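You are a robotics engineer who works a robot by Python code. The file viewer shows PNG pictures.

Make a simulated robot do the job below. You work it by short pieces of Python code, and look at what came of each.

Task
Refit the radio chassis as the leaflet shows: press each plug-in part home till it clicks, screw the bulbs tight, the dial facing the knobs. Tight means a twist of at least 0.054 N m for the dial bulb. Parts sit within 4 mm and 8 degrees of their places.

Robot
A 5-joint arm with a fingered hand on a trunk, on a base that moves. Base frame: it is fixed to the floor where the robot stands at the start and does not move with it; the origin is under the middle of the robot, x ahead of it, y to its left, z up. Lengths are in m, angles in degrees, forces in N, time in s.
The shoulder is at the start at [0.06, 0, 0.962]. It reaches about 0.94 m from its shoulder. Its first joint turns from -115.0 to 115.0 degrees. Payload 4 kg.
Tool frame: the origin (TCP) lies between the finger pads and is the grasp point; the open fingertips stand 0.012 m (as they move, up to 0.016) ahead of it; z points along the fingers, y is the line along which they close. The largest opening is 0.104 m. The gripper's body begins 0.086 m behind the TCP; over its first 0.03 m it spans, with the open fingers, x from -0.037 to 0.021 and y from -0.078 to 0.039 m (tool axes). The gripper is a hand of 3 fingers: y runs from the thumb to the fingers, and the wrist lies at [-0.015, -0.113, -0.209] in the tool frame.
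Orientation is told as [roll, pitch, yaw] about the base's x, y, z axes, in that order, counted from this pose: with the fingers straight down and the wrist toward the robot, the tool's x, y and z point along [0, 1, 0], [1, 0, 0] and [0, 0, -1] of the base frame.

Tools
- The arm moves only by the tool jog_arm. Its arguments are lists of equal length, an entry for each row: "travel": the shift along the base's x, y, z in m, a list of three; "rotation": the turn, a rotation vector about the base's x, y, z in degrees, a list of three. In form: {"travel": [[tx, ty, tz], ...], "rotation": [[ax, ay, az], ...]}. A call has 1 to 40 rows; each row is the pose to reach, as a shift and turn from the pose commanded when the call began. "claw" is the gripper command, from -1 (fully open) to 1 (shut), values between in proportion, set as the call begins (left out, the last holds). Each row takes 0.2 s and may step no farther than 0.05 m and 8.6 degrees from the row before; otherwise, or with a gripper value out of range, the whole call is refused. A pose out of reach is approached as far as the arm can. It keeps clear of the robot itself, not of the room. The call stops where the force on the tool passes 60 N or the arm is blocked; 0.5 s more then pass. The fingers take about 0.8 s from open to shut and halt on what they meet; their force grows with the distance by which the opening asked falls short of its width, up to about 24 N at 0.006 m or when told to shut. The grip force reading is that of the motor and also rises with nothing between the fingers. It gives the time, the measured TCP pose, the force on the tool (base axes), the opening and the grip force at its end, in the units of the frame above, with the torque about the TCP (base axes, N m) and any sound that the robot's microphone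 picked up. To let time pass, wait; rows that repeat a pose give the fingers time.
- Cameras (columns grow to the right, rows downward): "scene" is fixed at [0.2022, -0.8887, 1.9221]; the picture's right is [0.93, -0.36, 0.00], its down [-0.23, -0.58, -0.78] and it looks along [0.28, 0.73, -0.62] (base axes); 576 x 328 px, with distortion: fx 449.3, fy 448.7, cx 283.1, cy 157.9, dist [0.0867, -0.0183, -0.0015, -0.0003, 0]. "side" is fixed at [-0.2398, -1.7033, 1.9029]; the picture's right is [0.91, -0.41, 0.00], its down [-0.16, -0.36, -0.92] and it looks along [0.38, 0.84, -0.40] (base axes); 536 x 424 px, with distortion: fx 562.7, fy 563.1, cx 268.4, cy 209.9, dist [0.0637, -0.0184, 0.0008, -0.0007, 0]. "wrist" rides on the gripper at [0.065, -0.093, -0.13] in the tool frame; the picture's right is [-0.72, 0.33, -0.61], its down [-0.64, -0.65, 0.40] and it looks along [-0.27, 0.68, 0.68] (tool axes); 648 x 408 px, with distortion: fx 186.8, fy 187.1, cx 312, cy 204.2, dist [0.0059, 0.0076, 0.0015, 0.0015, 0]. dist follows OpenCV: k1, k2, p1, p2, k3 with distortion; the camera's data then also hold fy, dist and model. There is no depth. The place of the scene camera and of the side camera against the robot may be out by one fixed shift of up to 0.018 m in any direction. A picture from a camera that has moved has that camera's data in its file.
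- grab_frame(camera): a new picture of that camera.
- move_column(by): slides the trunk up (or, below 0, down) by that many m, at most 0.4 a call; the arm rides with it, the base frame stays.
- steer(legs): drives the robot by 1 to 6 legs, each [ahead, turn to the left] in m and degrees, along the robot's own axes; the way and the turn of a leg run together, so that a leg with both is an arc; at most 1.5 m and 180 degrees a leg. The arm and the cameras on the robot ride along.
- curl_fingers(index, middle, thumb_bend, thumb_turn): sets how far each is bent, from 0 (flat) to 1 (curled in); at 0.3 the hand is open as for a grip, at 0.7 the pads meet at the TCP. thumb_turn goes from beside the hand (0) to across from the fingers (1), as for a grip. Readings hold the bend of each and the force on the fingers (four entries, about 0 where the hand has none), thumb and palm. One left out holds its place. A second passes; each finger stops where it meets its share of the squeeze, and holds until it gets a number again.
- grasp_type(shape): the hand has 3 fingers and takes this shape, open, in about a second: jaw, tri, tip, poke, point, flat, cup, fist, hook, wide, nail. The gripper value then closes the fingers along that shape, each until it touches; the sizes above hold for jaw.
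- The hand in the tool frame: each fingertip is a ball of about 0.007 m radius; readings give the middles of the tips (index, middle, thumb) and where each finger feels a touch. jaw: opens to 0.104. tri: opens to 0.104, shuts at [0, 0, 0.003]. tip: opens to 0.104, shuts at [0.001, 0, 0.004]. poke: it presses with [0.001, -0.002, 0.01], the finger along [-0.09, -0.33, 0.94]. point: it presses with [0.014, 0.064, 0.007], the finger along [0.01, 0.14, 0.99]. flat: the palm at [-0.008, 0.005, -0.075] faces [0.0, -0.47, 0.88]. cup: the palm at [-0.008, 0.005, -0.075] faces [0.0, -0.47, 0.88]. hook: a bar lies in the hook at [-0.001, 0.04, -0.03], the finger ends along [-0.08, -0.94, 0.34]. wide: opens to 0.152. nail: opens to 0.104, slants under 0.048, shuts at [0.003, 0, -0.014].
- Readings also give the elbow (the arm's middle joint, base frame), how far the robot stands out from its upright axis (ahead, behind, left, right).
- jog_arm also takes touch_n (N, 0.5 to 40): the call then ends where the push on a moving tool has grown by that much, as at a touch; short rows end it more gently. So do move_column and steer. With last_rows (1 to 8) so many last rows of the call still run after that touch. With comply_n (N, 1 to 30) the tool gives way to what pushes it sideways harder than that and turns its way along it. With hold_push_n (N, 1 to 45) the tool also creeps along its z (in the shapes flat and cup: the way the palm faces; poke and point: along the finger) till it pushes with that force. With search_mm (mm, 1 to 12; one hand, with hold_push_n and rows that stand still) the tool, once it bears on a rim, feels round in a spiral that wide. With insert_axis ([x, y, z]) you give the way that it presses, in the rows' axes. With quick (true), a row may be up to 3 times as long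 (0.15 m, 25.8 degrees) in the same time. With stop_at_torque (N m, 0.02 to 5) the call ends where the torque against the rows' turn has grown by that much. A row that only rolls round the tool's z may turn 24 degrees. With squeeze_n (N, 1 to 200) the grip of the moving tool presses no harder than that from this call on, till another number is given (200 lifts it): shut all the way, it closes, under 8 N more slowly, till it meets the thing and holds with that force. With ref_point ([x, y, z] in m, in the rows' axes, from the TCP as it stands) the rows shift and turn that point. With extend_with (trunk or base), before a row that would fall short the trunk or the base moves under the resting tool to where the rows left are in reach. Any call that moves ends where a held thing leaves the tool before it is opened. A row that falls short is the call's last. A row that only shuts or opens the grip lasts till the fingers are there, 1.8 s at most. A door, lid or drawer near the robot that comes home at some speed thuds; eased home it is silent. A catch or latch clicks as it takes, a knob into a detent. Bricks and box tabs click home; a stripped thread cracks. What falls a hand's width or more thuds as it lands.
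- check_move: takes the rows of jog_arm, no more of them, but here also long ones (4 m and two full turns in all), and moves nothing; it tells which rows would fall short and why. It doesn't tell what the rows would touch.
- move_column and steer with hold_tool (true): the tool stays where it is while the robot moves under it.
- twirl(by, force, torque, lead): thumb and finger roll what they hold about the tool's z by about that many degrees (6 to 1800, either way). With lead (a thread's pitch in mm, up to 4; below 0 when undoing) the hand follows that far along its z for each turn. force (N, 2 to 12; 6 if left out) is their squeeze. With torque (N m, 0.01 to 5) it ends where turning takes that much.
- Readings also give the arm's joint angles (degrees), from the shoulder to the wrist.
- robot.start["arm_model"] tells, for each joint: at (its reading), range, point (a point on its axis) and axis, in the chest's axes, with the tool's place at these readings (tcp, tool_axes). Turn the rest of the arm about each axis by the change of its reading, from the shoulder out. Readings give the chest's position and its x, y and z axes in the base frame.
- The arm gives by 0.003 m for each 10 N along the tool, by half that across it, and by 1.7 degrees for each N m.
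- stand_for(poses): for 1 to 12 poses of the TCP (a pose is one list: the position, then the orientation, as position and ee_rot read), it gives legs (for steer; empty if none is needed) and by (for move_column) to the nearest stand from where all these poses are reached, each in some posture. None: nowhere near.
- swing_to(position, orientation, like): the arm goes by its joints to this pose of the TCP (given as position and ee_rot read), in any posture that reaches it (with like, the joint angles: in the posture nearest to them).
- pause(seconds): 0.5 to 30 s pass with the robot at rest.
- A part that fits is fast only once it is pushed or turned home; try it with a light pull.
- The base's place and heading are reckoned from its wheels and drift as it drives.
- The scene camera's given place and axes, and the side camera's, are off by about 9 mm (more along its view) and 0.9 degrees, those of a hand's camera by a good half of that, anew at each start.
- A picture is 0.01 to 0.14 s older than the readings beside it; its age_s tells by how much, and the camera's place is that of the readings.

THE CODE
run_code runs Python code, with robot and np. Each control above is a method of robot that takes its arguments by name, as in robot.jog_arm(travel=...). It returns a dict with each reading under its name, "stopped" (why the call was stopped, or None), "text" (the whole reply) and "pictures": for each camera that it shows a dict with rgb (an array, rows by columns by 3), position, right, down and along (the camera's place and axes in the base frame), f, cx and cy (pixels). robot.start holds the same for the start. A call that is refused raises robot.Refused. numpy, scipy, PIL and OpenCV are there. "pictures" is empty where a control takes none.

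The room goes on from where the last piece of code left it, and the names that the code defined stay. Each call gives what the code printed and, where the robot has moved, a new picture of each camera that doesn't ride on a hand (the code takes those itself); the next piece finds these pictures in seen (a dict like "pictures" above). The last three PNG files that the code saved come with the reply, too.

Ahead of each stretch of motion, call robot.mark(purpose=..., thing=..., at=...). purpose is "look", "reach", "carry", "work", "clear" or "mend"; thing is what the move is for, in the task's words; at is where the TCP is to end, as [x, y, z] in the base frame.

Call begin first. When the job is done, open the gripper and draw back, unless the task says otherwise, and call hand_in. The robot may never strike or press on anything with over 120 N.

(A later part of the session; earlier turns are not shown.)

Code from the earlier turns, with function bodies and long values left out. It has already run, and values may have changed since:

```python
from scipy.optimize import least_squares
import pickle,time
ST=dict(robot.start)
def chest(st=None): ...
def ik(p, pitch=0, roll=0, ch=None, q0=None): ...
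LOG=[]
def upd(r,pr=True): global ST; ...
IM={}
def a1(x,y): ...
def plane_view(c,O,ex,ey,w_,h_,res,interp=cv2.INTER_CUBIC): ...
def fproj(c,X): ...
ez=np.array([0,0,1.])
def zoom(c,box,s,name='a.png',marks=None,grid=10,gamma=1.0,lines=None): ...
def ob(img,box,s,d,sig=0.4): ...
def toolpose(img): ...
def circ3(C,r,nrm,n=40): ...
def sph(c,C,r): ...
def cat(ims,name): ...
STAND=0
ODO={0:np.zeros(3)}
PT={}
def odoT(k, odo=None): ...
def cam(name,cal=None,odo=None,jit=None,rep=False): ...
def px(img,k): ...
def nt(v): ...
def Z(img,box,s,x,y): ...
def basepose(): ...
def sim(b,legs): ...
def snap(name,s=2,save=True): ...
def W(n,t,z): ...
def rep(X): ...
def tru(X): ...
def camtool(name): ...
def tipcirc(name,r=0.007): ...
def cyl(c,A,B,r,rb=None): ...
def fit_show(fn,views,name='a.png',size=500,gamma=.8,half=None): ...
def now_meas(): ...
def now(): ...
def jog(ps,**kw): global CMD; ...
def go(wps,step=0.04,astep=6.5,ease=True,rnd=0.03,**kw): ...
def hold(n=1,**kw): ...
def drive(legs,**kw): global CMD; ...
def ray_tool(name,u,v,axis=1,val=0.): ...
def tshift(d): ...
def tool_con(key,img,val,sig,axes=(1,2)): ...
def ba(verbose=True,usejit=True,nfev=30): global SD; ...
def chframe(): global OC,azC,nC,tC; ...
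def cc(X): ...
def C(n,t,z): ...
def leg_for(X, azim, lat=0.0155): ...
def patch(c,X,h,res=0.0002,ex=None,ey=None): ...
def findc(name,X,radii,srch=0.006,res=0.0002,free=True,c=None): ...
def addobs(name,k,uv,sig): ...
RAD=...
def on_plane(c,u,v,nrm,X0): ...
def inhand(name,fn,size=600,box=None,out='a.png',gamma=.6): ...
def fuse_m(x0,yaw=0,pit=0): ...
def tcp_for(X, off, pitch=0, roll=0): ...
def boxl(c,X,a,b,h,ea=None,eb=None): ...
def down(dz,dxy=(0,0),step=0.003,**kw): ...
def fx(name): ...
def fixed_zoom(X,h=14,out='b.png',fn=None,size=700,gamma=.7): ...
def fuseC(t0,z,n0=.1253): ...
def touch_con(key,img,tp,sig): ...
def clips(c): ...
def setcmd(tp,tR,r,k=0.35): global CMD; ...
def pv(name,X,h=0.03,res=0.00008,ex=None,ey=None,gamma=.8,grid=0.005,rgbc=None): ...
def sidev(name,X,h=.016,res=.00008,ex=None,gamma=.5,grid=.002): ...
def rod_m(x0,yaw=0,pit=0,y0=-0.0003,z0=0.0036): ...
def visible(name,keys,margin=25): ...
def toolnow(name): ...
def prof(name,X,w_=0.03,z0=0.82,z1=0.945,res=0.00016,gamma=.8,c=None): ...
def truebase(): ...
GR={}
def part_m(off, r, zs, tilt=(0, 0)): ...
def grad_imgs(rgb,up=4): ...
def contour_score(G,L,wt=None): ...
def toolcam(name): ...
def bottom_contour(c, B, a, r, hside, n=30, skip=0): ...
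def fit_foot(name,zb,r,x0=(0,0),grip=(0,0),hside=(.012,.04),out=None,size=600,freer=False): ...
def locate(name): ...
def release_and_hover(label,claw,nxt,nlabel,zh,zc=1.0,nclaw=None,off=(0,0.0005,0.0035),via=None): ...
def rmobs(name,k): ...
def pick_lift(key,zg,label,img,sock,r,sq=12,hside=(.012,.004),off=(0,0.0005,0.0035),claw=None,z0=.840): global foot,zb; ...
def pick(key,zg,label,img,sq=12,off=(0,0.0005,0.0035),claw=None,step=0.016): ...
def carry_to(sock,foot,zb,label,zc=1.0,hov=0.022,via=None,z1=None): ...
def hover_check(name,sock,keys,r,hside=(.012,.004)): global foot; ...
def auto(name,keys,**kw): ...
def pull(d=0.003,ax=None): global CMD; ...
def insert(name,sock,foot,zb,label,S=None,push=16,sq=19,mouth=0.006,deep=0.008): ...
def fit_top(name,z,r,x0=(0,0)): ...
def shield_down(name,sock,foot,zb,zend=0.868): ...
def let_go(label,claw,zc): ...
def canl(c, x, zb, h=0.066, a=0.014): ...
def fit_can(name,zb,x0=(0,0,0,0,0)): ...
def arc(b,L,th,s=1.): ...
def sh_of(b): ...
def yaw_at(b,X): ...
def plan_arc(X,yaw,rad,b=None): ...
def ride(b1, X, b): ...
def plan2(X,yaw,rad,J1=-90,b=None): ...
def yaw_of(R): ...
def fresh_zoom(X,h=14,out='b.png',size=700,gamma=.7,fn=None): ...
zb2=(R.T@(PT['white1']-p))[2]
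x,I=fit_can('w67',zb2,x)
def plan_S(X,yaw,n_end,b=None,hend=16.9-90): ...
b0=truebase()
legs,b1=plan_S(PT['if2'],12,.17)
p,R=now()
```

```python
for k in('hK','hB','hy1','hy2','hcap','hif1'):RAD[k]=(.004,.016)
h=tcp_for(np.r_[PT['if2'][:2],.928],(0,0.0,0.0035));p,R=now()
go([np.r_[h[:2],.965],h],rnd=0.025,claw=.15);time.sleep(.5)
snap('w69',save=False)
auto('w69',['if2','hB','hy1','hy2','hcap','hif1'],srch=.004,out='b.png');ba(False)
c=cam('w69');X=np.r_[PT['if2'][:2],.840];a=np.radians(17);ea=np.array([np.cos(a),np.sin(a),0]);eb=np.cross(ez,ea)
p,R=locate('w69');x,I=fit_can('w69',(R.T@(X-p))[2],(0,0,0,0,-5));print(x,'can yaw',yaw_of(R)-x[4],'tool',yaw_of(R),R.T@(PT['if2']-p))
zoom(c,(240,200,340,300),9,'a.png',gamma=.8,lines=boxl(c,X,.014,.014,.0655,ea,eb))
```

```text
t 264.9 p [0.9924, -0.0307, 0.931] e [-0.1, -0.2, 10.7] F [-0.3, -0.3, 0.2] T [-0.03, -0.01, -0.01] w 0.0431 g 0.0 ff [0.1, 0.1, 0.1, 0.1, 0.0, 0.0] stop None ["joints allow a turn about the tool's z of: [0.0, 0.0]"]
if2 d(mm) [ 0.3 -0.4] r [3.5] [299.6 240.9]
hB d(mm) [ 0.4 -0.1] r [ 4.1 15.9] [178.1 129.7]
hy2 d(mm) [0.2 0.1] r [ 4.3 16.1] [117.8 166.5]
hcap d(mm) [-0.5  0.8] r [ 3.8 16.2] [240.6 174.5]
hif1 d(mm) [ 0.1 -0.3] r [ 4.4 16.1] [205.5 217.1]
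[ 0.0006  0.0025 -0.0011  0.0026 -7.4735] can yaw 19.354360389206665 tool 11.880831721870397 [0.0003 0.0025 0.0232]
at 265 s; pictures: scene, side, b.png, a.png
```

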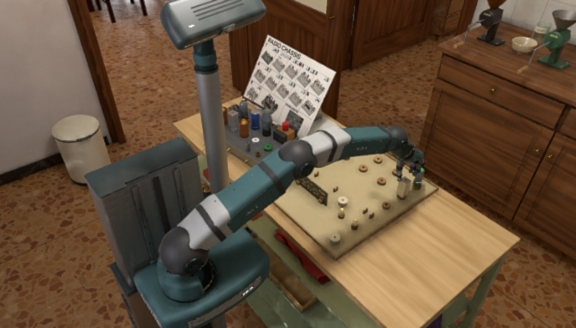

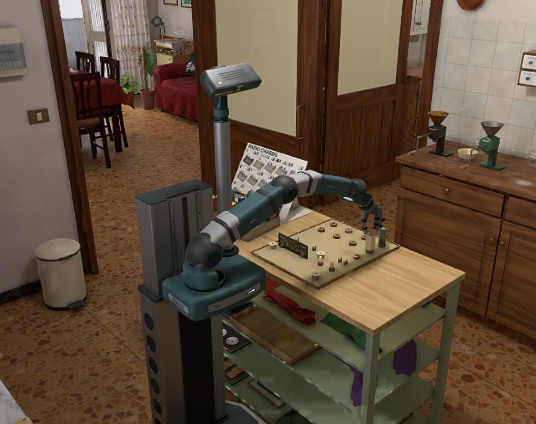

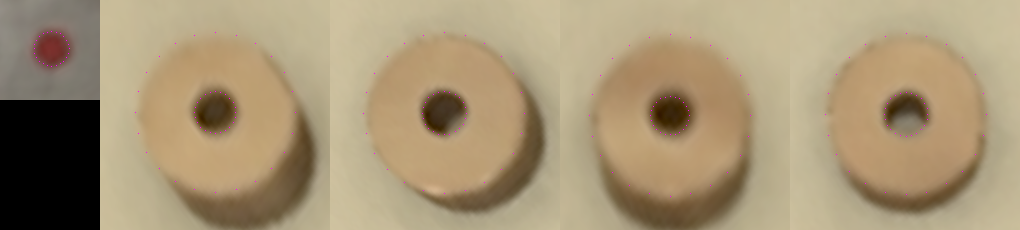

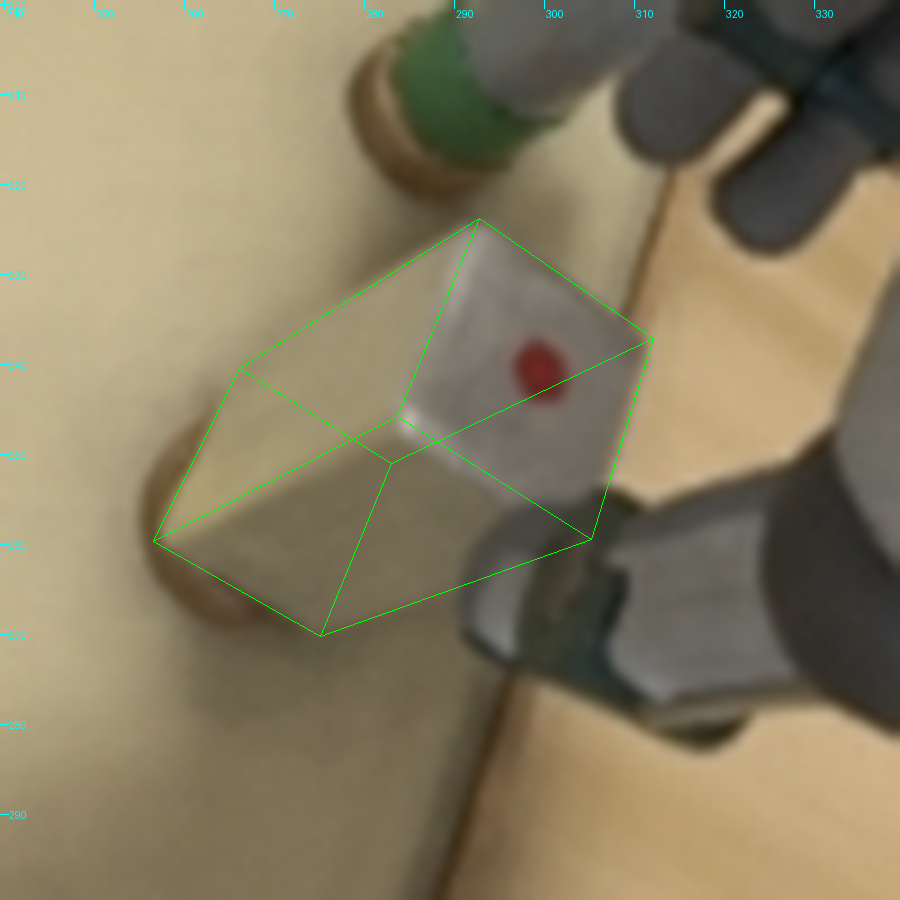

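```python
pick('if2',0.893,'square IF can','w69',sq=10,off=(0,0.0,0.0035))
zb=GR['if2']['ztcp']-.840
p,R=now();robot.mark(purpose='carry',thing='square IF can',at=rep(PT['white2']+[0,0,zb]).tolist())
go([p+[0,0,.035]],step=0.015);time.sleep(.4);snap('l_if2',save=False)
x1,i1=fit_can('g_if2',zb,(0,0,0,0,-6));x2,i2=fit_can('l_if2',zb,(0,0,0,0,-6));print(zb,x1,x2);cat([i1,i2],'a.png')
```

```text
corr [0.0022 0.0008 0.0015]
t 266.1 p [0.9937, -0.029, 0.8966] e [0.0, -0.2, 10.7] F [-0.7, -0.2, -0.1] T [-0.02, 0.06, -0.02] w 0.0431 g 0.2 ff [0.1, 0.0, 0.0, 0.0, 0.0, 0.0] stop None ["joints allow a turn about the tool's z of: [0.0, 0.0]"]
t 267.2 p [0.9939, -0.0287, 0.8969] e [0.0, -0.3, 10.7] F [0.6, 0.9, 0.9] T [-0.03, -0.03, -0.01] w 0.0262 g 9.6 ff [1.3, 2.3, 0.1, 0.0, 3.2, 0.1] stop None ['mean force: [0.23, 0.1, 0.14]', 'touch: [[0.0093, 0.0118, 0.0036], [-0.0099, 0.0129, 0.0039], [-0.0005, -0.0174, 0.003]]', "joints allow a turn about the tool's z of: [0.0, 0.0]"]
[[0.0095, 0.0174, 0.0035], [-0.0077, 0.0196, 0.0035], [0.0004, -0.0242, 0.0028]]
{'top': array([-0.0011, -0.0014, -0.0098]), 'ztcp': np.float64(0.8967922244248658)}
t 268.6 p [0.9924, -0.029, 0.9337] e [-0.1, 0.1, 10.7] F [-0.9, -0.2, 0.0] T [-0.01, 0.0, -0.02] w 0.0238 g 10.0 ff [4.3, 5.5, 0.0, 0.0, 9.8, 0.1] stop None ['touch: [[0.0074, 0.0131, 0.004], [-0.0097, 0.0136, 0.0042], [0.0009, -0.017, 0.0034]]', "joints allow a turn about the tool's z of: [0.0, 0.0]"]
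0.05679222442486587 [-0.0012 -0.001  -0.0001 -0.0028 -7.201 ] [ 0.0008 -0.0002 -0.0025 -0.0015 -3.7277]
at 269 s; pictures: scene, side, a.png
```

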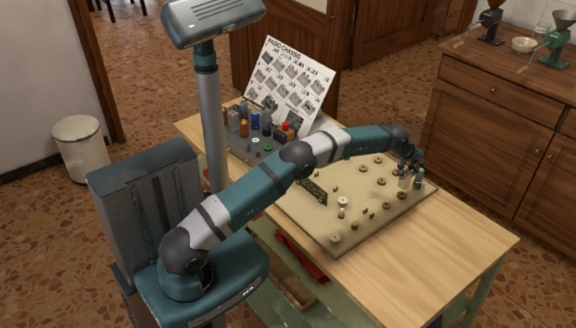

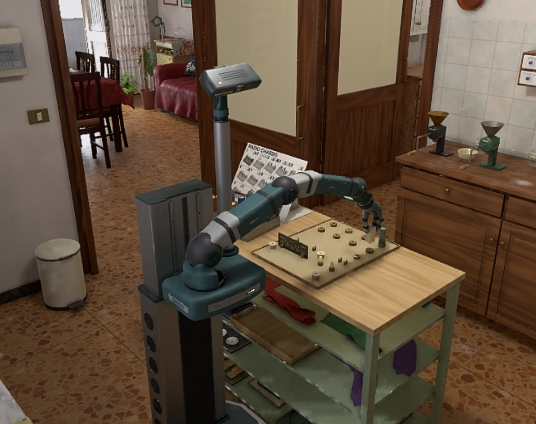

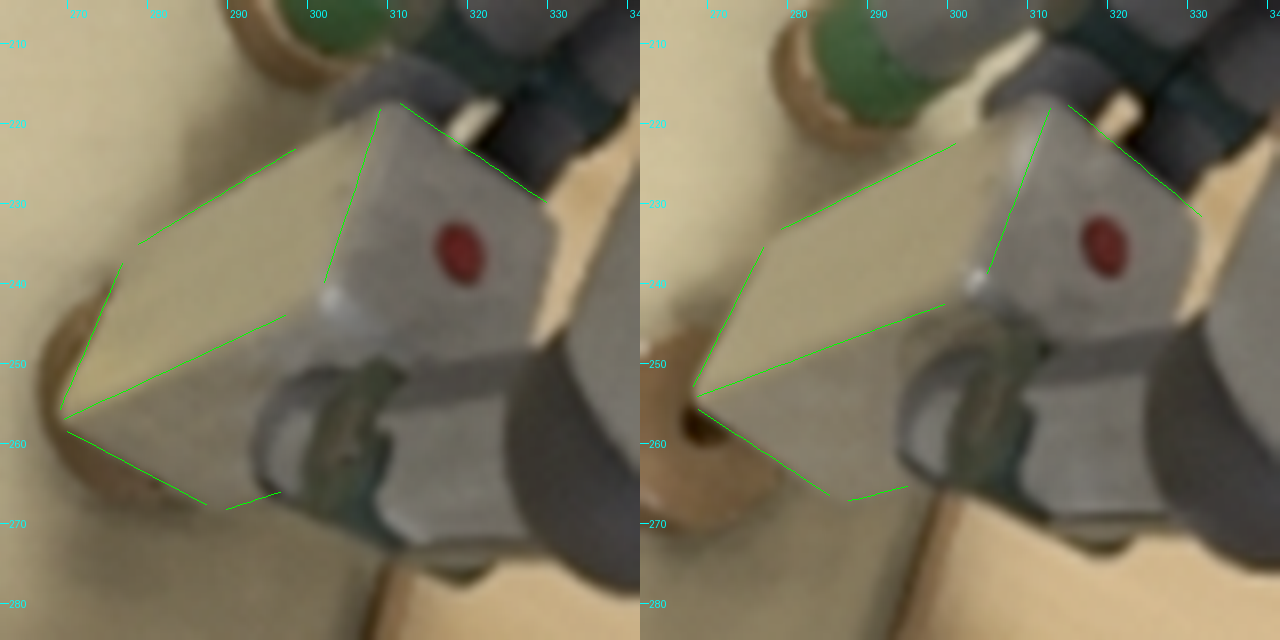

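```python
b0=truebase();L=leg_for(PT['white2'],22.0);b1=arc(b0,L,0);print(L,yaw_at(b1,PT['white2']),nt(np.r_[b1[:2],0]))
X0=rep(np.r_[ride(b1,PT['white2'],b0),1.0]);X0[2]=1.012;p,R=now()
go([np.r_[p[:2]+[-.01,0],.985],X0],step=.045)
drive([[L,0]]);time.sleep(.5);snap('w70',s=2);print(truebase(),b1)
auto('w70',['white2','green','bh1','bh2'],srch=.01,out='b.png')
```

```text
-0.40410543306904306 (np.float64(21.999999977399078), np.float64(0.5299274737404002)) [0.1725 0.2205 0.    ]
t 270.8 p [0.7199, 0.0123, 1.0108] e [0.1, -0.1, 20.8] F [0.3, -0.4, -0.4] T [-0.03, 0.0, 0.02] w 0.0232 g 10.3 ff [3.8, 6.1, 0.0, 0.1, 9.8, 0.1] stop None ['touch: [[0.0077, 0.0125, 0.0032], [-0.0089, 0.0125, 0.0039], [0.0006, -0.0175, 0.0029]]', "joints allow a turn about the tool's z of: [0.0, 0.0]"]
t 273.4 p [0.6137, 0.4002, 1.011] e [0.2, 0.2, 20.5] F [0.4, -0.2, -0.8] T [0.01, 0.04, 0.0] w 0.0231 g 10.2 ff [3.5, 6.8, 0.0, 0.0, 10.3, 0.1] stop None ['touch: [[0.0096, 0.0126, 0.004], [-0.0092, 0.0129, 0.0042], [0.0003, -0.0163, 0.0031]]']
base [  0.107    0.2572 -74.7992] [0.1043, 0.2582, -74.5]
[  0.0989   0.2612 -73.5279] [  0.101    0.2612 -73.3264]
white2 d(mm) [-1.8  0.3] r [ 3.5 13.6] [258.  261.1]
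green d(mm) [-1.8  0.4] r [ 3.  16.8] [293.3 279.7]
bh1 d(mm) [-1.5  0.4] r [4.6 9. ] [ 50.5 204. ]
bh2 d(mm) [-1.7  0.4] r [3.7 9.1] [281.7 320.8]
at 273 s; pictures: scene, side, w70.png, b.png
```

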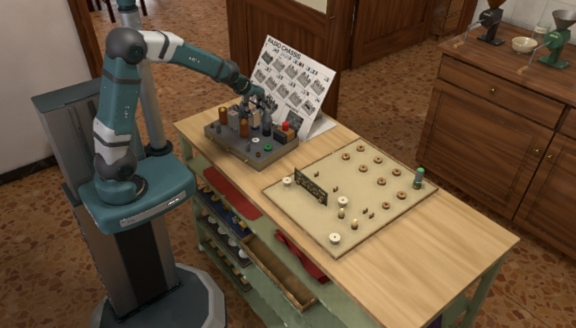

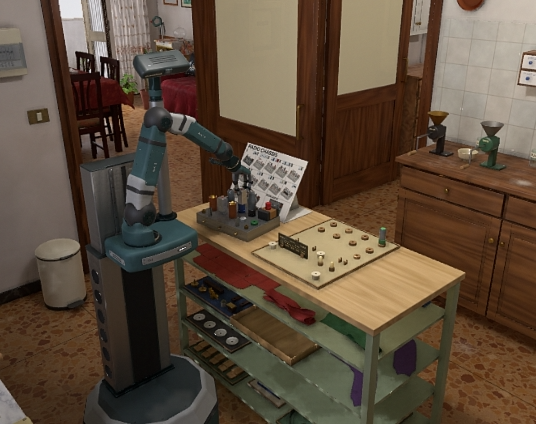

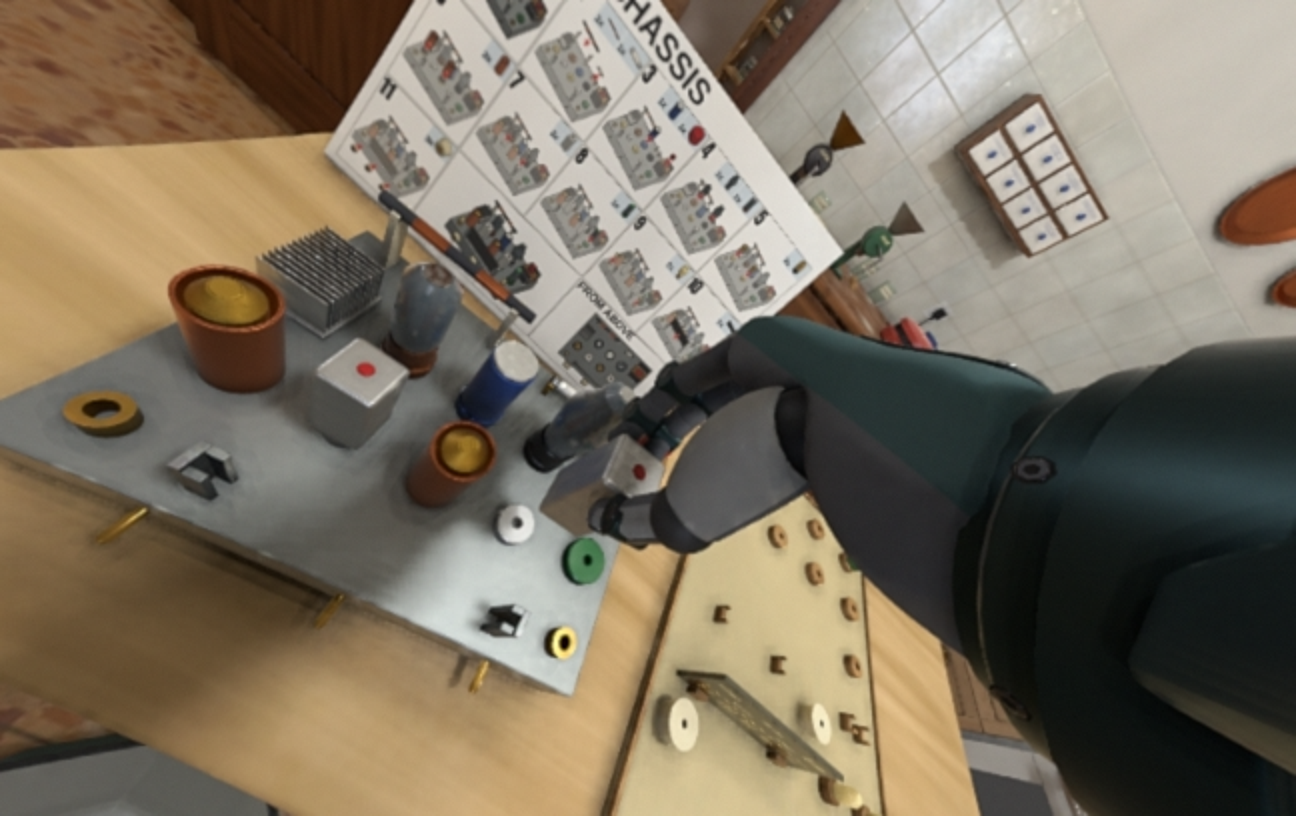

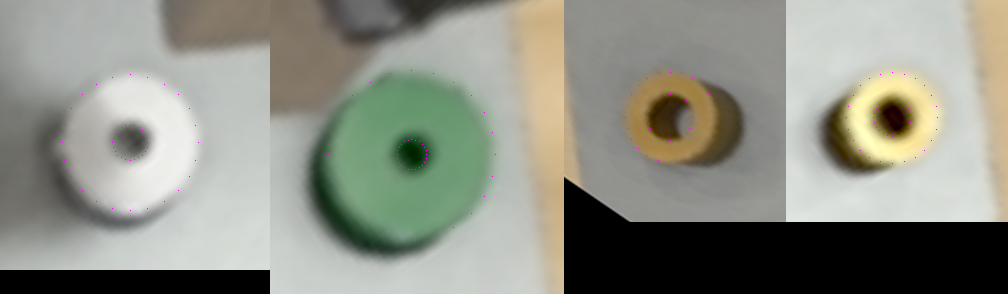

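```python
ba(False);chframe();x,I=fit_can('w70',zb,(0,0,0,-.001,-3));print(x,yaw_at(truebase(),PT['white2']))
foot=x[:2].copy()
h=tcp_for(PT['white2']+[0,0,.02],np.r_[foot,zb]);p,R=now()
go([np.r_[h[:2],p[2]-.02],h],rnd=.01,step=.025);time.sleep(.5)
snap('w71',save=False);auto('w71',['green','bh1','bh2'],srch=.003,out='b.png');ba(False);chframe()
x,I=fit_can('w71',zb,x);p,R=locate('w71');print(x,R.T@(PT['white2']-p),'cmd-meas',R.T@(tru(now()[0])-p),'yaw',yaw_of(R)-x[4])
c=cam('w71');cat([I,zoom(c,(245,215,325,295),8,None,gamma=.75,lines=[fproj(c,circ3(PT['white2'],.014,ez))])],'a.png')
```

```text
[-0.0011  0.0004  0.0009 -0.0023 -1.8895] (np.float64(22.05645311776), np.float64(0.5306216490837129))
t 274.5 p [0.611, 0.4035, 0.9578] e [0.0, 0.1, 21.0] F [-0.5, 0.8, -0.9] T [-0.03, 0.01, 0.01] w 0.0231 g 10.3 ff [3.6, 6.8, 0.0, 0.0, 10.3, 0.0] stop None ['touch: [[0.0091, 0.0126, 0.0049], [-0.0097, 0.0133, 0.0042], [-0.0006, -0.0166, 0.0033]]', "joints allow a turn about the tool's z of: [0.0, 0.0]"]
green d(mm) [-1.4  2.2] r [ 2.8 17. ] [315.6 276.1]
bh1 d(mm) [-0.2  0.9] r [4.5 8.9] [ 30.9 173.9]
bh2 d(mm) [-0.6  2.2] r [3.9 9.1] [306.1 323. ]
[-0.0012  0.0002  0.0007 -0.0023 -1.7368] [-0.0025  0.0024  0.0757] cmd-meas [-0.0016  0.0011 -0.0009] yaw 23.923898064784584
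at 275 s; pictures: scene, side, b.png, a.png
```

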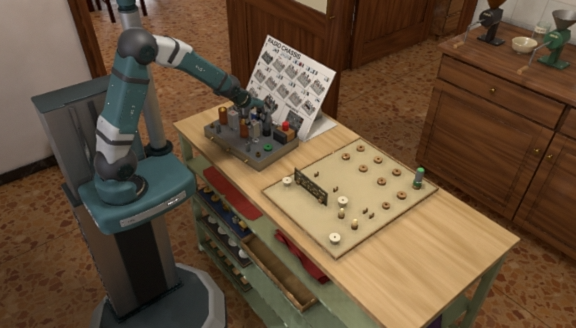

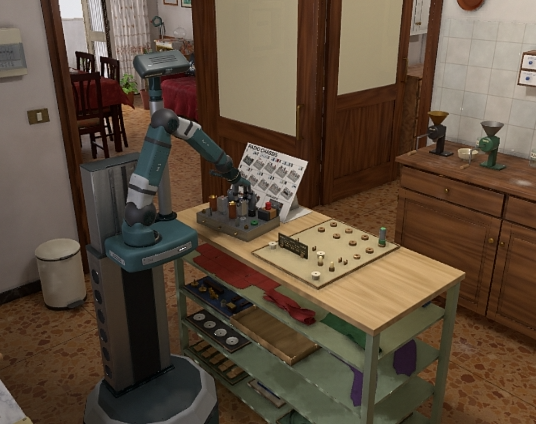

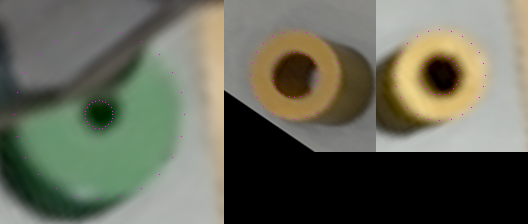

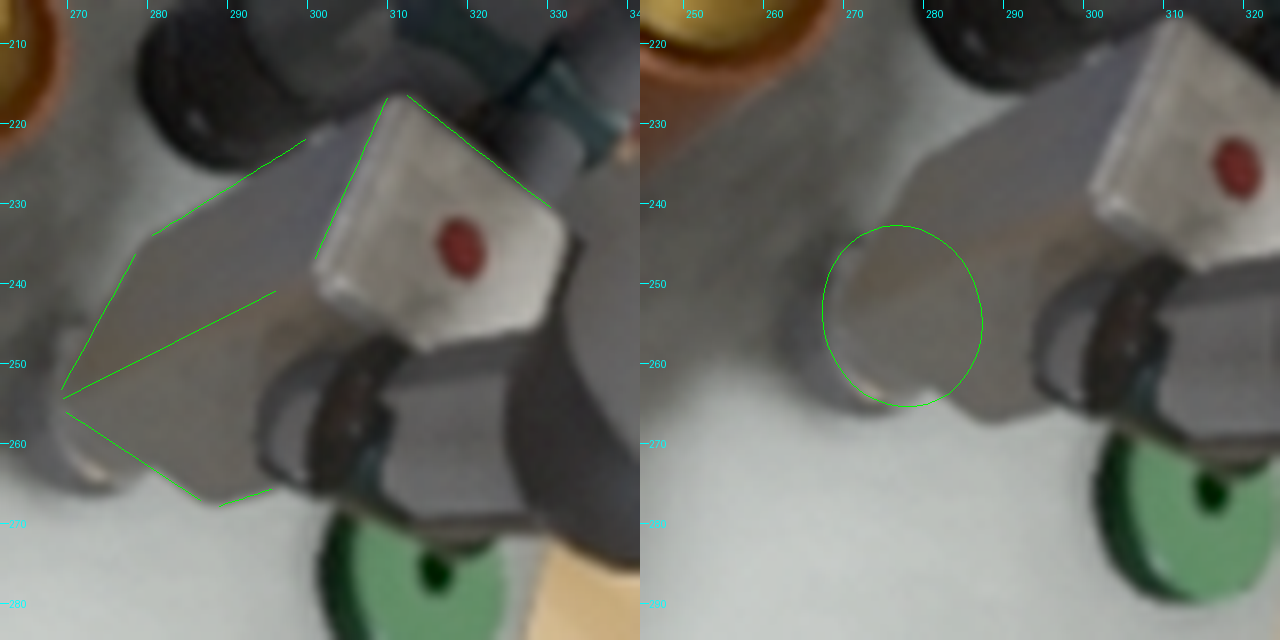

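```python
foot=np.array([-.0011,0.0000])
r=insert('w71','white2',foot,zb,'square IF can',push=16,sq=19)
```

```text
err [0.0018 0.0002 0.    ] gap 0.018954389357411033
t 275.9 p [0.6144, 0.4042, 0.946] e [0.0, 0.1, 21.0] F [0.4, -0.1, 0.5] T [0.03, 0.04, -0.03] w 0.0231 g 9.7 ff [3.5, 6.9, 0.0, 0.0, 10.4, 0.0] stop None ['touch: [[0.0091, 0.0129, 0.0038], [-0.0095, 0.0126, 0.0039], [0.0001, -0.0167, 0.0028]]', "joints allow a turn about the tool's z of: [0.0, 0.0]"]
foot above socket 0.007722355024915362
t 277.2 p [0.6138, 0.4041, 0.9378] e [0.0, -0.1, 20.8] F [2.3, -0.2, 12.1] T [-0.02, 0.03, 0.0] w 0.0218 g 18.8 ff [9.3, 14.3, 0.0, 0.0, 21.2, 0.1] stop None ['touch: [[0.0082, 0.0134, 0.0037], [-0.007, 0.014, 0.0046], [0.0004, -0.0161, 0.0031]]', "joints allow a turn about the tool's z of: [0.0, 0.0]", 'heard: snap']
foot above socket -0.00047764497508462345 [[0.0084, 0.0177, 0.0032], [-0.0071, 0.0182, 0.0038], [-0.0009, -0.0211, 0.0028]]
at 277 s; pictures: scene, side
```

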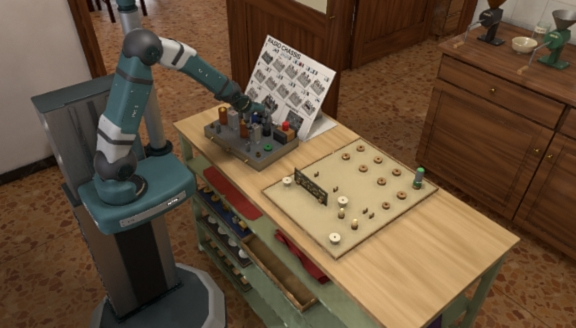

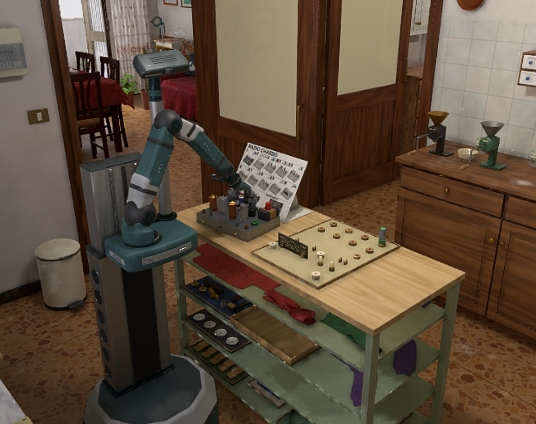

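```python
r=pull(0.004)
if r['mean force'][2]<-1.0:
    let_go('square IF can',0.35,1.01);p,R=now()
    b0=truebase();tgt=W(.202,-.085,0);th=16.9-30-b0[2]
    f=lambda x:arc(arc(b0,x[0],0),x[1],th)
    s=least_squares(lambda x:f(x)[:2]-tgt[:2],[.25,.06]);legs=[[s.x[0],0],[s.x[1],th]];b1=f(s.x);print(legs,b1,yaw_at(b1,PT['eye']))
    d=PT['eye'][:2]-sh_of(b1);E=np.r_[PT['eye'][:2]-d/np.linalg.norm(d)*.09,1]
    X0=rep(np.r_[ride(b1,E,b0),1.0]);X0[2]=1.01;print(X0,nt(tru(X0)),ik(X0))
    for k,s_ in[(0,0),(0,1),(1,.33),(1,.66),(1,1)]:
        b=arc(b0,*legs[0],s_) if k==0 else arc(arc(b0,*legs[0]),*legs[1],s_);print(np.round(nt(np.r_[ride(b1,E,b),1]),3))
```

```text
t 278.2 p [0.6131, 0.4038, 0.9422] e [-0.1, 0.2, 20.9] F [0.3, -0.8, -0.1] T [-0.02, -0.01, -0.04] w 0.0216 g 19.1 ff [8.4, 11.3, 0.0, 0.1, 19.8, 0.0] stop None ['mean force: [0.61, -0.41, -1.33]', 'touch: [[0.0084, 0.0125, 0.0047], [-0.0081, 0.0143, 0.0038], [-0.0004, -0.0171, 0.0025]]', "joints allow a turn about the tool's z of: [0.0, 0.0]", 'heard: pop']
pull: moved 0.0044000000000000705 force -1.33
t 279.3 p [0.6129, 0.4038, 0.9426] e [-0.1, 0.1, 20.9] F [0.2, 0.0, -0.7] T [-0.02, -0.03, 0.01] w 0.0335 g 0.1 ff [0.0, 0.0, 0.0, 0.1, 0.0, 0.0] stop None ['mean force: [0.01, -0.14, -0.28]', "joints allow a turn about the tool's z of: [0.0, 0.0]"]
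[[np.float64(0.2509698137622307), 0], [np.float64(0.06570506620020042), np.float64(60.348546545290795)]] [  0.218   -0.0226 -13.1   ] (np.float64(2.7925286874327084), np.float64(0.792604418900377))
[ 0.4979 -0.3937  1.01  ] [ 0.3735 -0.5127  1.01  ] (array([-15.7922,  39.8944,  72.1554,  30.9502,   0.    ]), np.float64(4.577566798522237e-16))
[ 0.373 -0.513  1.   ]
[ 0.372 -0.764  1.   ]
[ 0.613 -0.673  1.   ]
[ 0.809 -0.505  1.   ]
[ 0.939 -0.273  1.   ]
at 279 s; pictures: scene, side
```

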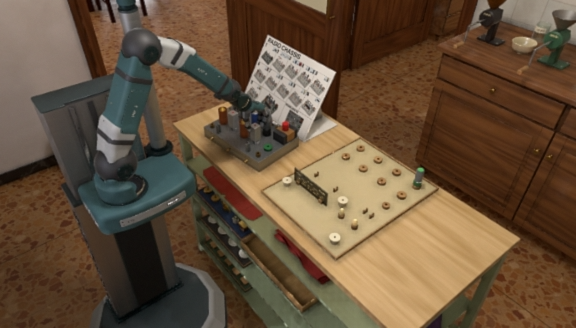

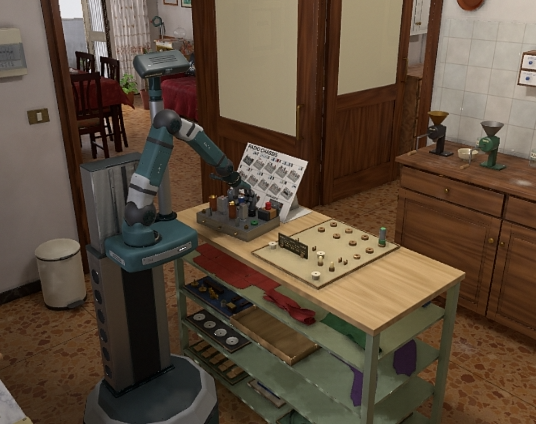

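```python
snap('w72',save=False);auto('w72',['green','bh1','bh2'],srch=.003,out='b.png');ba(False)
p,R=locate('w72');S=R.T@(PT['white2']-p);print(S)
for dz in(0,.002,.004,.006):
    x,I=fit_can('w72',S[2]-dz,(S[0],S[1],S[0],S[1],-2));print(dz,x,contour_score(grad_imgs(IM['w72']['rgb']),canl(toolcam('w72'),x,S[2]-dz)))
c=cam('w72');zoom(c,(250,200,350,300),9,'a.png',gamma=.75,lines=boxl(c,PT['white2'],.014,.014,.0655))
for l in LOG[-40:]:
    if 'pop' in l['text'] or 'snap' in l['text']: print(l['time_s'],l['force'],[x for x in l['text'].split('\n') if 'heard' in x])
print([(l['time_s'],l['mean force'],l['grip_force']) for l in LOG if 'mean force' in l and l['mean force'][2]<-1])
```

```text
green d(mm) [-0.2  1.1] r [ 4.  16.8] [321.9 275.5]
bh2 d(mm) [0.7 0.4] r [3.9 8.9] [313.4 325.5]
[-0.001  -0.0002  0.0593]
0 [-0.0025  0.0007 -0.0008  0.0001 -0.8682] 66.90678191433527
0.002 [-0.002  -0.0001  0.     -0.002  -1.0568] 67.27279184434983
0.004 [-0.0015 -0.0008  0.0008 -0.004  -1.0828] 67.27554967575078
0.006 [-0.0009 -0.0015  0.0016 -0.006  -1.3767] 66.92396630603747
256.2 [-2.9, -2.2, 15.3] ['heard: snap']
277.2 [2.3, -0.2, 12.1] ['heard: snap']
278.2 [0.3, -0.8, -0.1] ['heard: pop']
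[(43.6, [0.97, -0.73, -1.54], 3.1), (62.4, [-1.18, -0.77, -4.57], 5.1), (89.3, [-2.11, 3.96, -2.71], 11.5), (109.6, [-0.24, -0.86, -1.39], 20.4), (137.3, [0.51, -0.82, -3.17], 18.0), (138.7, [0.03, -0.41, -1.45], 0.1), (154.2, [-0.04, 1.89, -4.74], 17.0), (156.2, [0.19, 0.47, -1.29], 0.0), (171.7, [1.22, -0.03, -4.96], 18.9), (190.0, [0.6, 0.53, -2.85], 18.9), (191.0, [-0.05, 0.12, -1.47], 0.0), (257.1, [2.46, -2.12, -1.89], 19.1), (278.2, [0.61, -0.41, -1.33], 19.1)]
at 279 s; pictures: b.png, a.png
```

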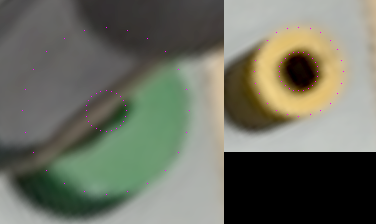

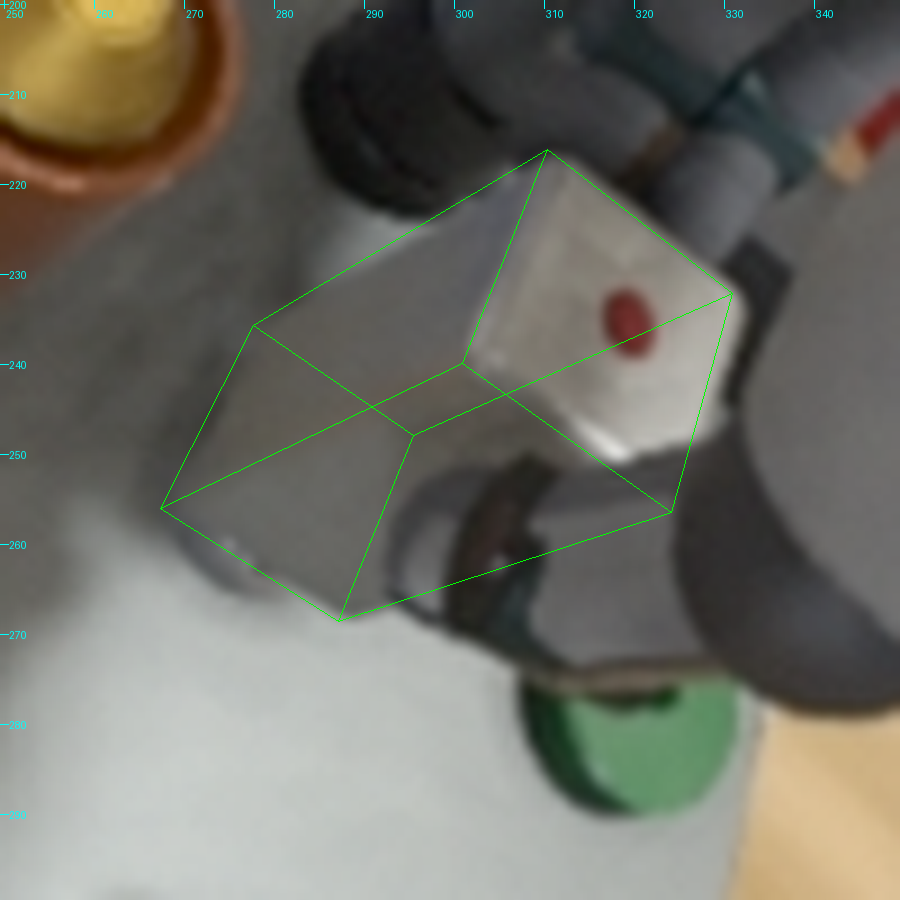

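```python
p,R=now();robot.mark(purpose='mend',thing='square IF can',at=[p[0],p[1],.9378])
r=jog([(p+[0,0,-.002],R)]*2,claw=1,squeeze_n=12);p,R=now()
r=jog([(p+[0,0,.004],R),(p+[0,0,.0075],R),(p+[0,0,.0075],R)],claw=1,squeeze_n=19)
r=down(0.0195,step=0.0028,touch_n=18);print('foot above socket',r['position'][2]-zb-PT['white2'][2],ST['fingertips'])
```

```text
t 280.2 p [0.6135, 0.4033, 0.9412] e [-0.1, 0.1, 20.9] F [-0.5, -0.2, 0.7] T [0.01, -0.02, -0.02] w 0.0257 g 12.0 ff [4.7, 3.7, 0.0, 0.1, 8.1, 0.1] stop None ['touch: [[0.0089, 0.0146, 0.0041], [-0.0084, 0.0156, 0.0046], [-0.0001, -0.0157, 0.0027]]', "joints allow a turn about the tool's z of: [0.0, 0.0]"]
t 280.9 p [0.6129, 0.4021, 0.9478] e [-0.1, 0.1, 20.9] F [0.2, 0.1, -0.4] T [0.0, 0.0, 0.03] w 0.0238 g 18.6 ff [9.2, 8.3, 0.0, 0.1, 17.6, 0.0] stop None ['touch: [[0.0073, 0.0143, 0.0045], [-0.0086, 0.0147, 0.0037], [0.0002, -0.0146, 0.0031]]', "joints allow a turn about the tool's z of: [0.0, 0.0]"]
t 283.1 p [0.6139, 0.4044, 0.9385] e [0.0, -0.3, 20.9] F [-0.4, 0.2, 3.2] T [-0.01, 0.04, -0.01] w 0.0238 g 18.8 ff [10.0, 8.8, 0.0, 0.1, 19.0, 0.0] stop stopped in row 7: the force on the tool changed by as much as was asked; the commanded pose now lies on the row's line, as far along as the tool got ['touch: [[0.0083, 0.0146, 0.005], [-0.0089, 0.0155, 0.0033], [0.0005, -0.0153, 0.0034]]', "joints allow a turn about the tool's z of: [0.0, 0.0]", 'heard: snap', "stopped in row 7: the force on the tool changed by as much as was asked; the commanded pose now lies on the row's line, as far along as the tool got"]
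foot above socket 0.00022442266255984222 [[0.0082, 0.0194, 0.0033], [-0.0092, 0.0191, 0.0045], [-0.0003, -0.0198, 0.0032]]
at 283 s; pictures: scene, side
```

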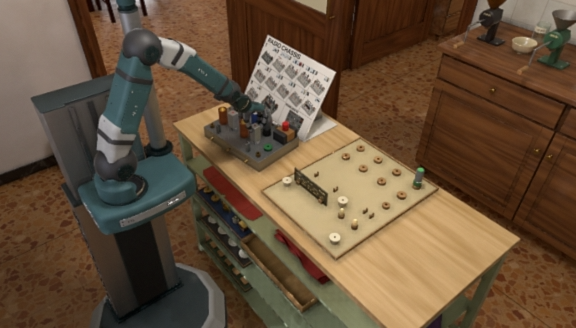

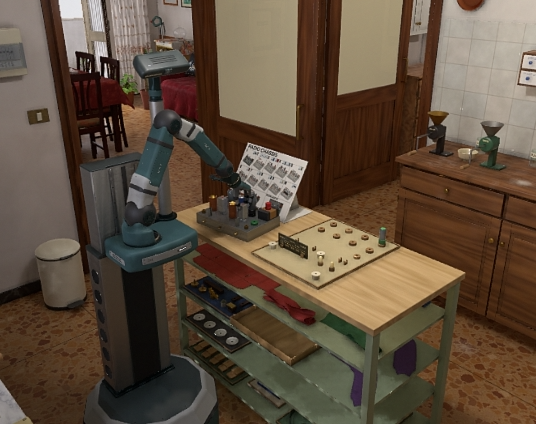

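```python
r=pull(0.0022)
```

```text
t 283.9 p [0.6136, 0.4041, 0.9387] e [0.0, -0.4, 20.9] F [2.2, 1.8, 0.6] T [-0.02, -0.02, 0.01] w 0.0233 g 19.2 ff [10.6, 9.6, 0.0, 0.1, 17.5, 0.1] stop None ['mean force: [2.39, 0.77, 0.67]', 'touch: [[0.008, 0.0149, 0.0032], [-0.0087, 0.0142, 0.0039], [0.0001, -0.0145, 0.0032]]', "joints allow a turn about the tool's z of: [0.0, 0.0]"]
pull: moved 0.00019999999999997797 force 0.67
at 284 s; pictures: scene, side
```

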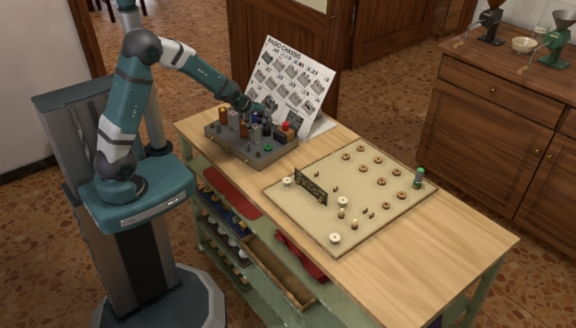

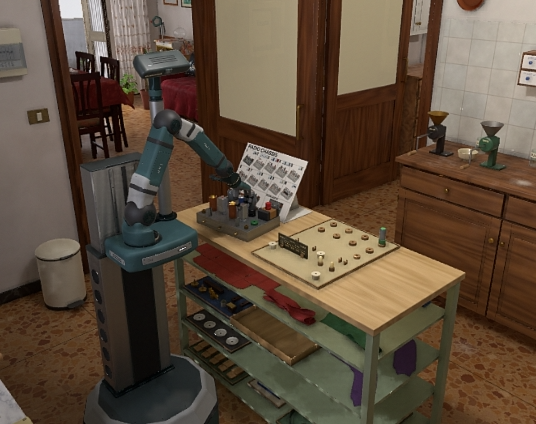

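```python
def pull2(dmax=0.004,f=2.5,ax=None,step=0.0006):
    ax=ez if ax is None else ax;p,R=now();n=int(np.ceil(dmax/step));pm,_=now_meas()
    r=jog([(p+ax*dmax*i/n,R) for i in range(1,n+1)],touch_n=f)
    print('pull: moved',(np.array(r['position'])-pm)@ax,'force',np.array(r['force'])@ax,'POP' if 'pop' in r['text'] else '');return r
r=pull2(0.0036,3.0)
```

```text
t 285.2 p [0.6137, 0.4042, 0.9389] e [0.0, -0.2, 20.9] F [0.7, 0.0, -0.6] T [0.0, 0.01, 0.02] w 0.0233 g 19.4 ff [9.5, 8.5, 0.0, 0.0, 18.4, 0.0] stop stopped in row 4: the force on the tool changed by as much as was asked; the commanded pose now lies on the row's line, as far along as the tool got ['touch: [[0.0083, 0.0158, 0.0044], [-0.0099, 0.015, 0.0045], [-0.0002, -0.0152, 0.0037]]', "joints allow a turn about the tool's z of: [0.0, 0.0]", "stopped in row 4: the force on the tool changed by as much as was asked; the commanded pose now lies on the row's line, as far along as the tool got"]
pull: moved 0.00019999999999997797 force -0.6
at 285 s; pictures: scene, side
```

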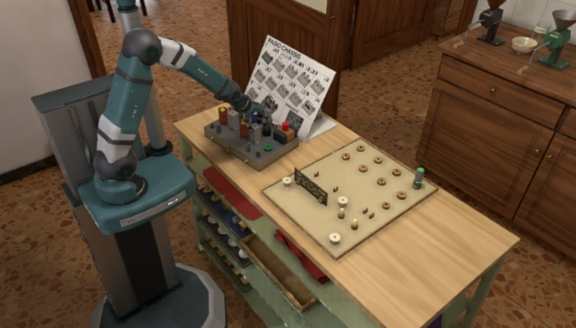

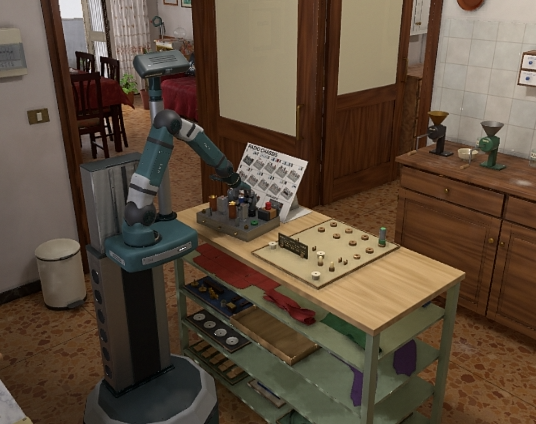

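```python
let_go('square IF can',0.35,1.01);p,R=now()
robot.mark(purpose='reach',thing='green magic eye',at=rep(np.r_[PT['eye'][:2],.897]).tolist())
go([np.r_[p[:2],.995],np.r_[rep(W(.69,-.05,1))[:2],1.01],np.r_[rep(W(.58,-.31,1))[:2],1.01],X0],step=.048,astep=8,rnd=.03)
drive(legs);time.sleep(.5);snap('w73',s=2);print(truebase(),b1)
PT['hif2']=np.r_[PT['if2'][:2],.840];RAD['hif2']=(.004,.016)
auto('w73',['hB','hy2','hcap','hif1','hif2'],srch=.02,out='b.png')
```

```text
t 286.1 p [0.6138, 0.4043, 0.9389] e [0.0, -0.2, 20.9] F [-0.1, 0.0, -0.1] T [0.03, 0.01, -0.02] w 0.0327 g 0.1 ff [0.0, 0.1, 0.0, 0.0, 0.0, 0.1] stop None ['mean force: [0.09, -0.21, 0.33]', "joints allow a turn about the tool's z of: [0.0, 0.0]"]
t 290.7 p [0.4977, -0.3932, 1.0095] e [-0.1, 0.3, -58.8] F [0.1, 0.3, -0.2] T [0.03, 0.0, -0.02] w 0.0327 g 0.0 ff [0.0, 0.1, 0.1, 0.0, 0.0, 0.0] stop None ["joints allow a turn about the tool's z of: [0.0, 0.0]"]
t 295.3 p [0.9738, 0.0098, 1.0093] e [0.0, 0.1, 2.9] F [0.2, 0.0, 0.7] T [0.01, 0.01, 0.01] w 0.0327 g 0.1 ff [0.1, 0.0, 0.0, 0.0, 0.0, 0.1] stop None []
base [  0.216   -0.0238 -13.2149] [0.2187, -0.025, -13.1]
[  0.2158  -0.0188 -11.922 ] [  0.218   -0.0226 -13.1   ]
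hB d(mm) [-3.  12.3] r [ 3.9 16.1] [176.9 178.8]
hy2 d(mm) [-2.5 11.1] r [ 4.5 16.1] [140.4 223.8]
hcap d(mm) [-1.6 13.2] r [ 3.6 16. ] [233.3 205.5]
hif1 d(mm) [-0.9 12.3] r [ 4.3 16. ] [212.2 248.6]
hif2 d(mm) [-0.1 12.6] r [ 3.8 16.1] [265.9 267.9]
at 295 s; pictures: scene, side, w73.png, b.png
```

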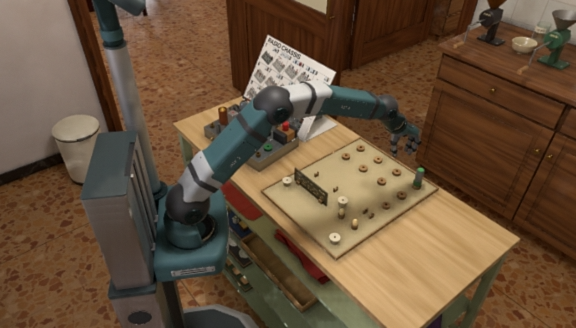

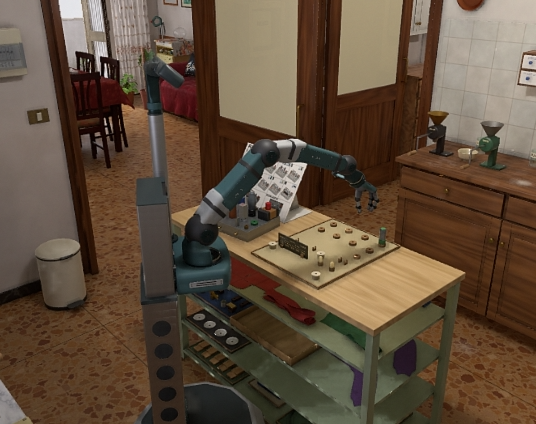

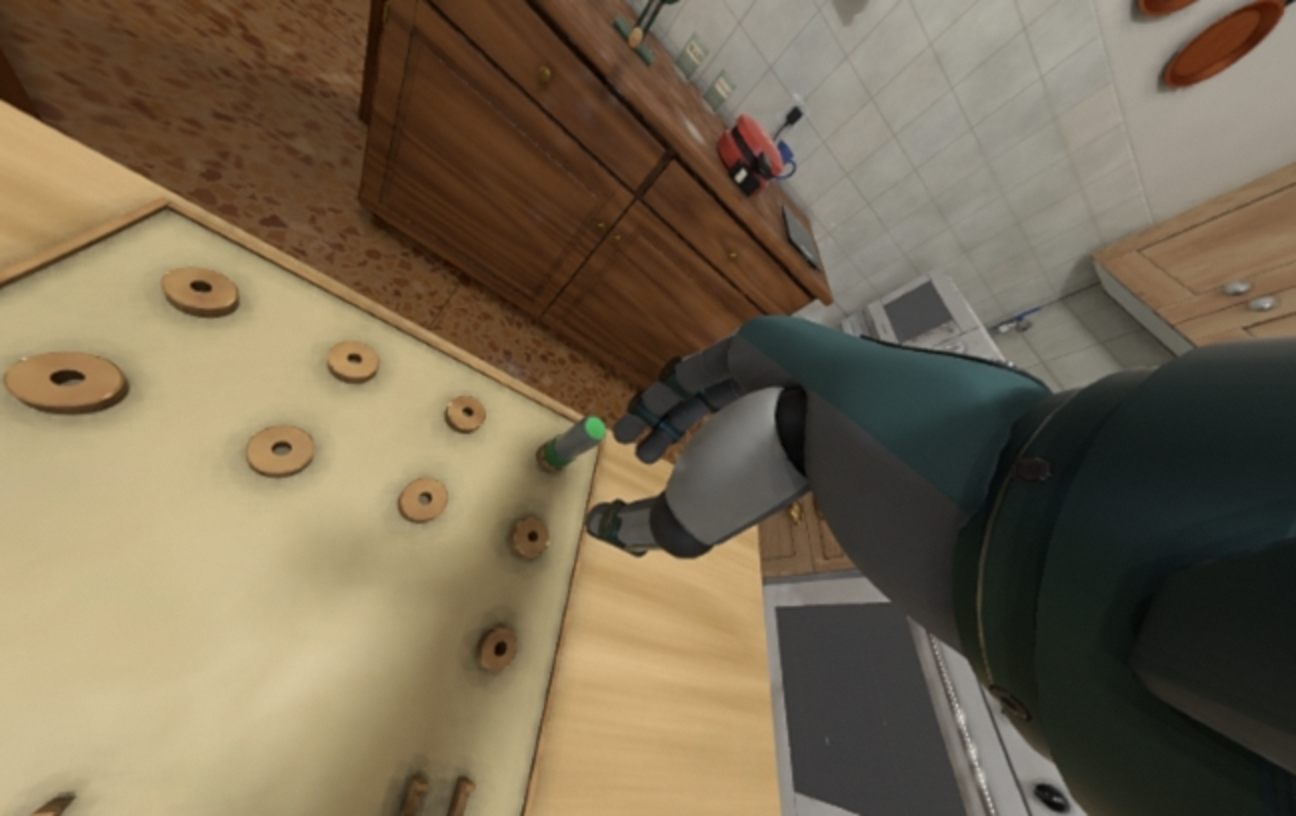

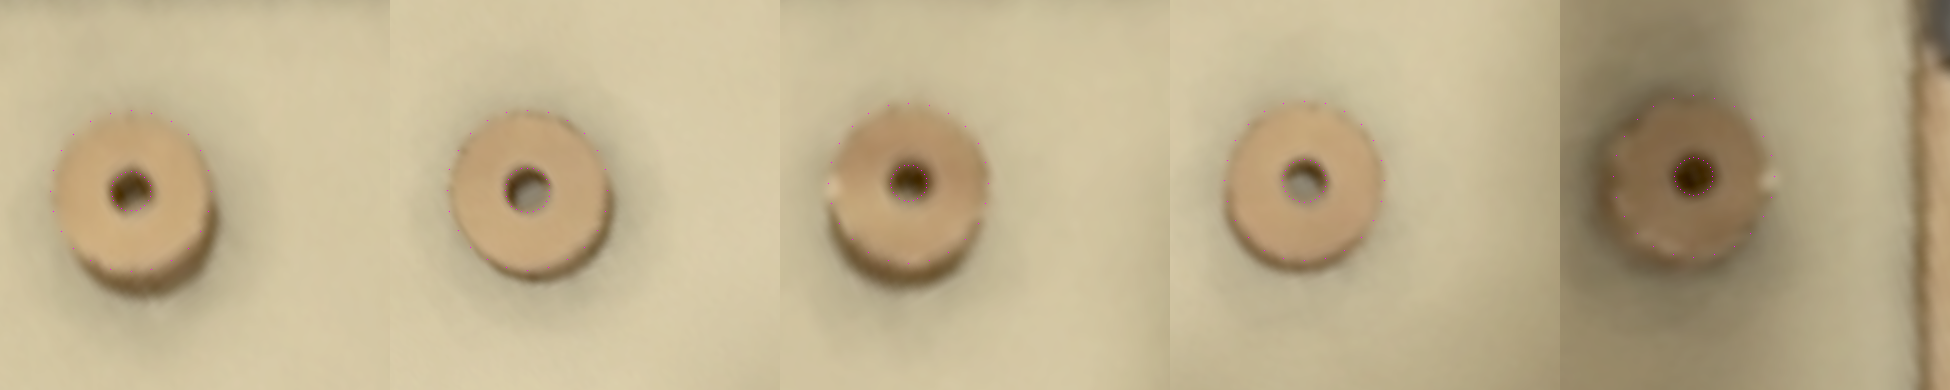

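```python
ba(False);auto('w73',['eye','hK','hy1'],srch=.004,out='b.png');ba(False);print(ODO[STAND],truebase(),PT['eye'],yaw_at(truebase(),PT['eye']))
for z in(.97,.93,.895): h=tcp_for(np.r_[PT['eye'][:2],z],(0,0.0005,0.0035));print(ik(h))
c=cam('w73');zoom(c,(260,195,320,250),14,'a.png',gamma=.8,grid=5,lines=[fproj(c,circ3(np.r_[PT['eye'][:2],z],r_,ez)) for z,r_ in[(.908,.011),(.84,.016),(.855,.0145)]])
```

```text
eye d(mm) [-0.1  0.5] r [10.4] [297.3 213.4]
hK d(mm) [-0.  -0.1] r [ 4.1 16.1] [100.2 143.1]
[-0.0011  0.0059  0.3132] [  0.2149  -0.0179 -12.9018] [1.067  0.018  0.9084] (np.float64(2.4358015845097896), np.float64(0.7951965561308441))
(array([-15.3754,  65.6818,  30.8858,  46.4324,   0.    ]), np.float64(3.542331248264187e-16))
(array([-15.3751,  66.77  ,  35.2415,  40.9885,   0.    ]), np.float64(3.454539671861248e-16))
(array([-15.3748,  68.7734,  37.0542,  37.1723,   0.    ]), np.float64(2.5476822484640417e-16))
at 295 s; pictures: b.png, a.png
```

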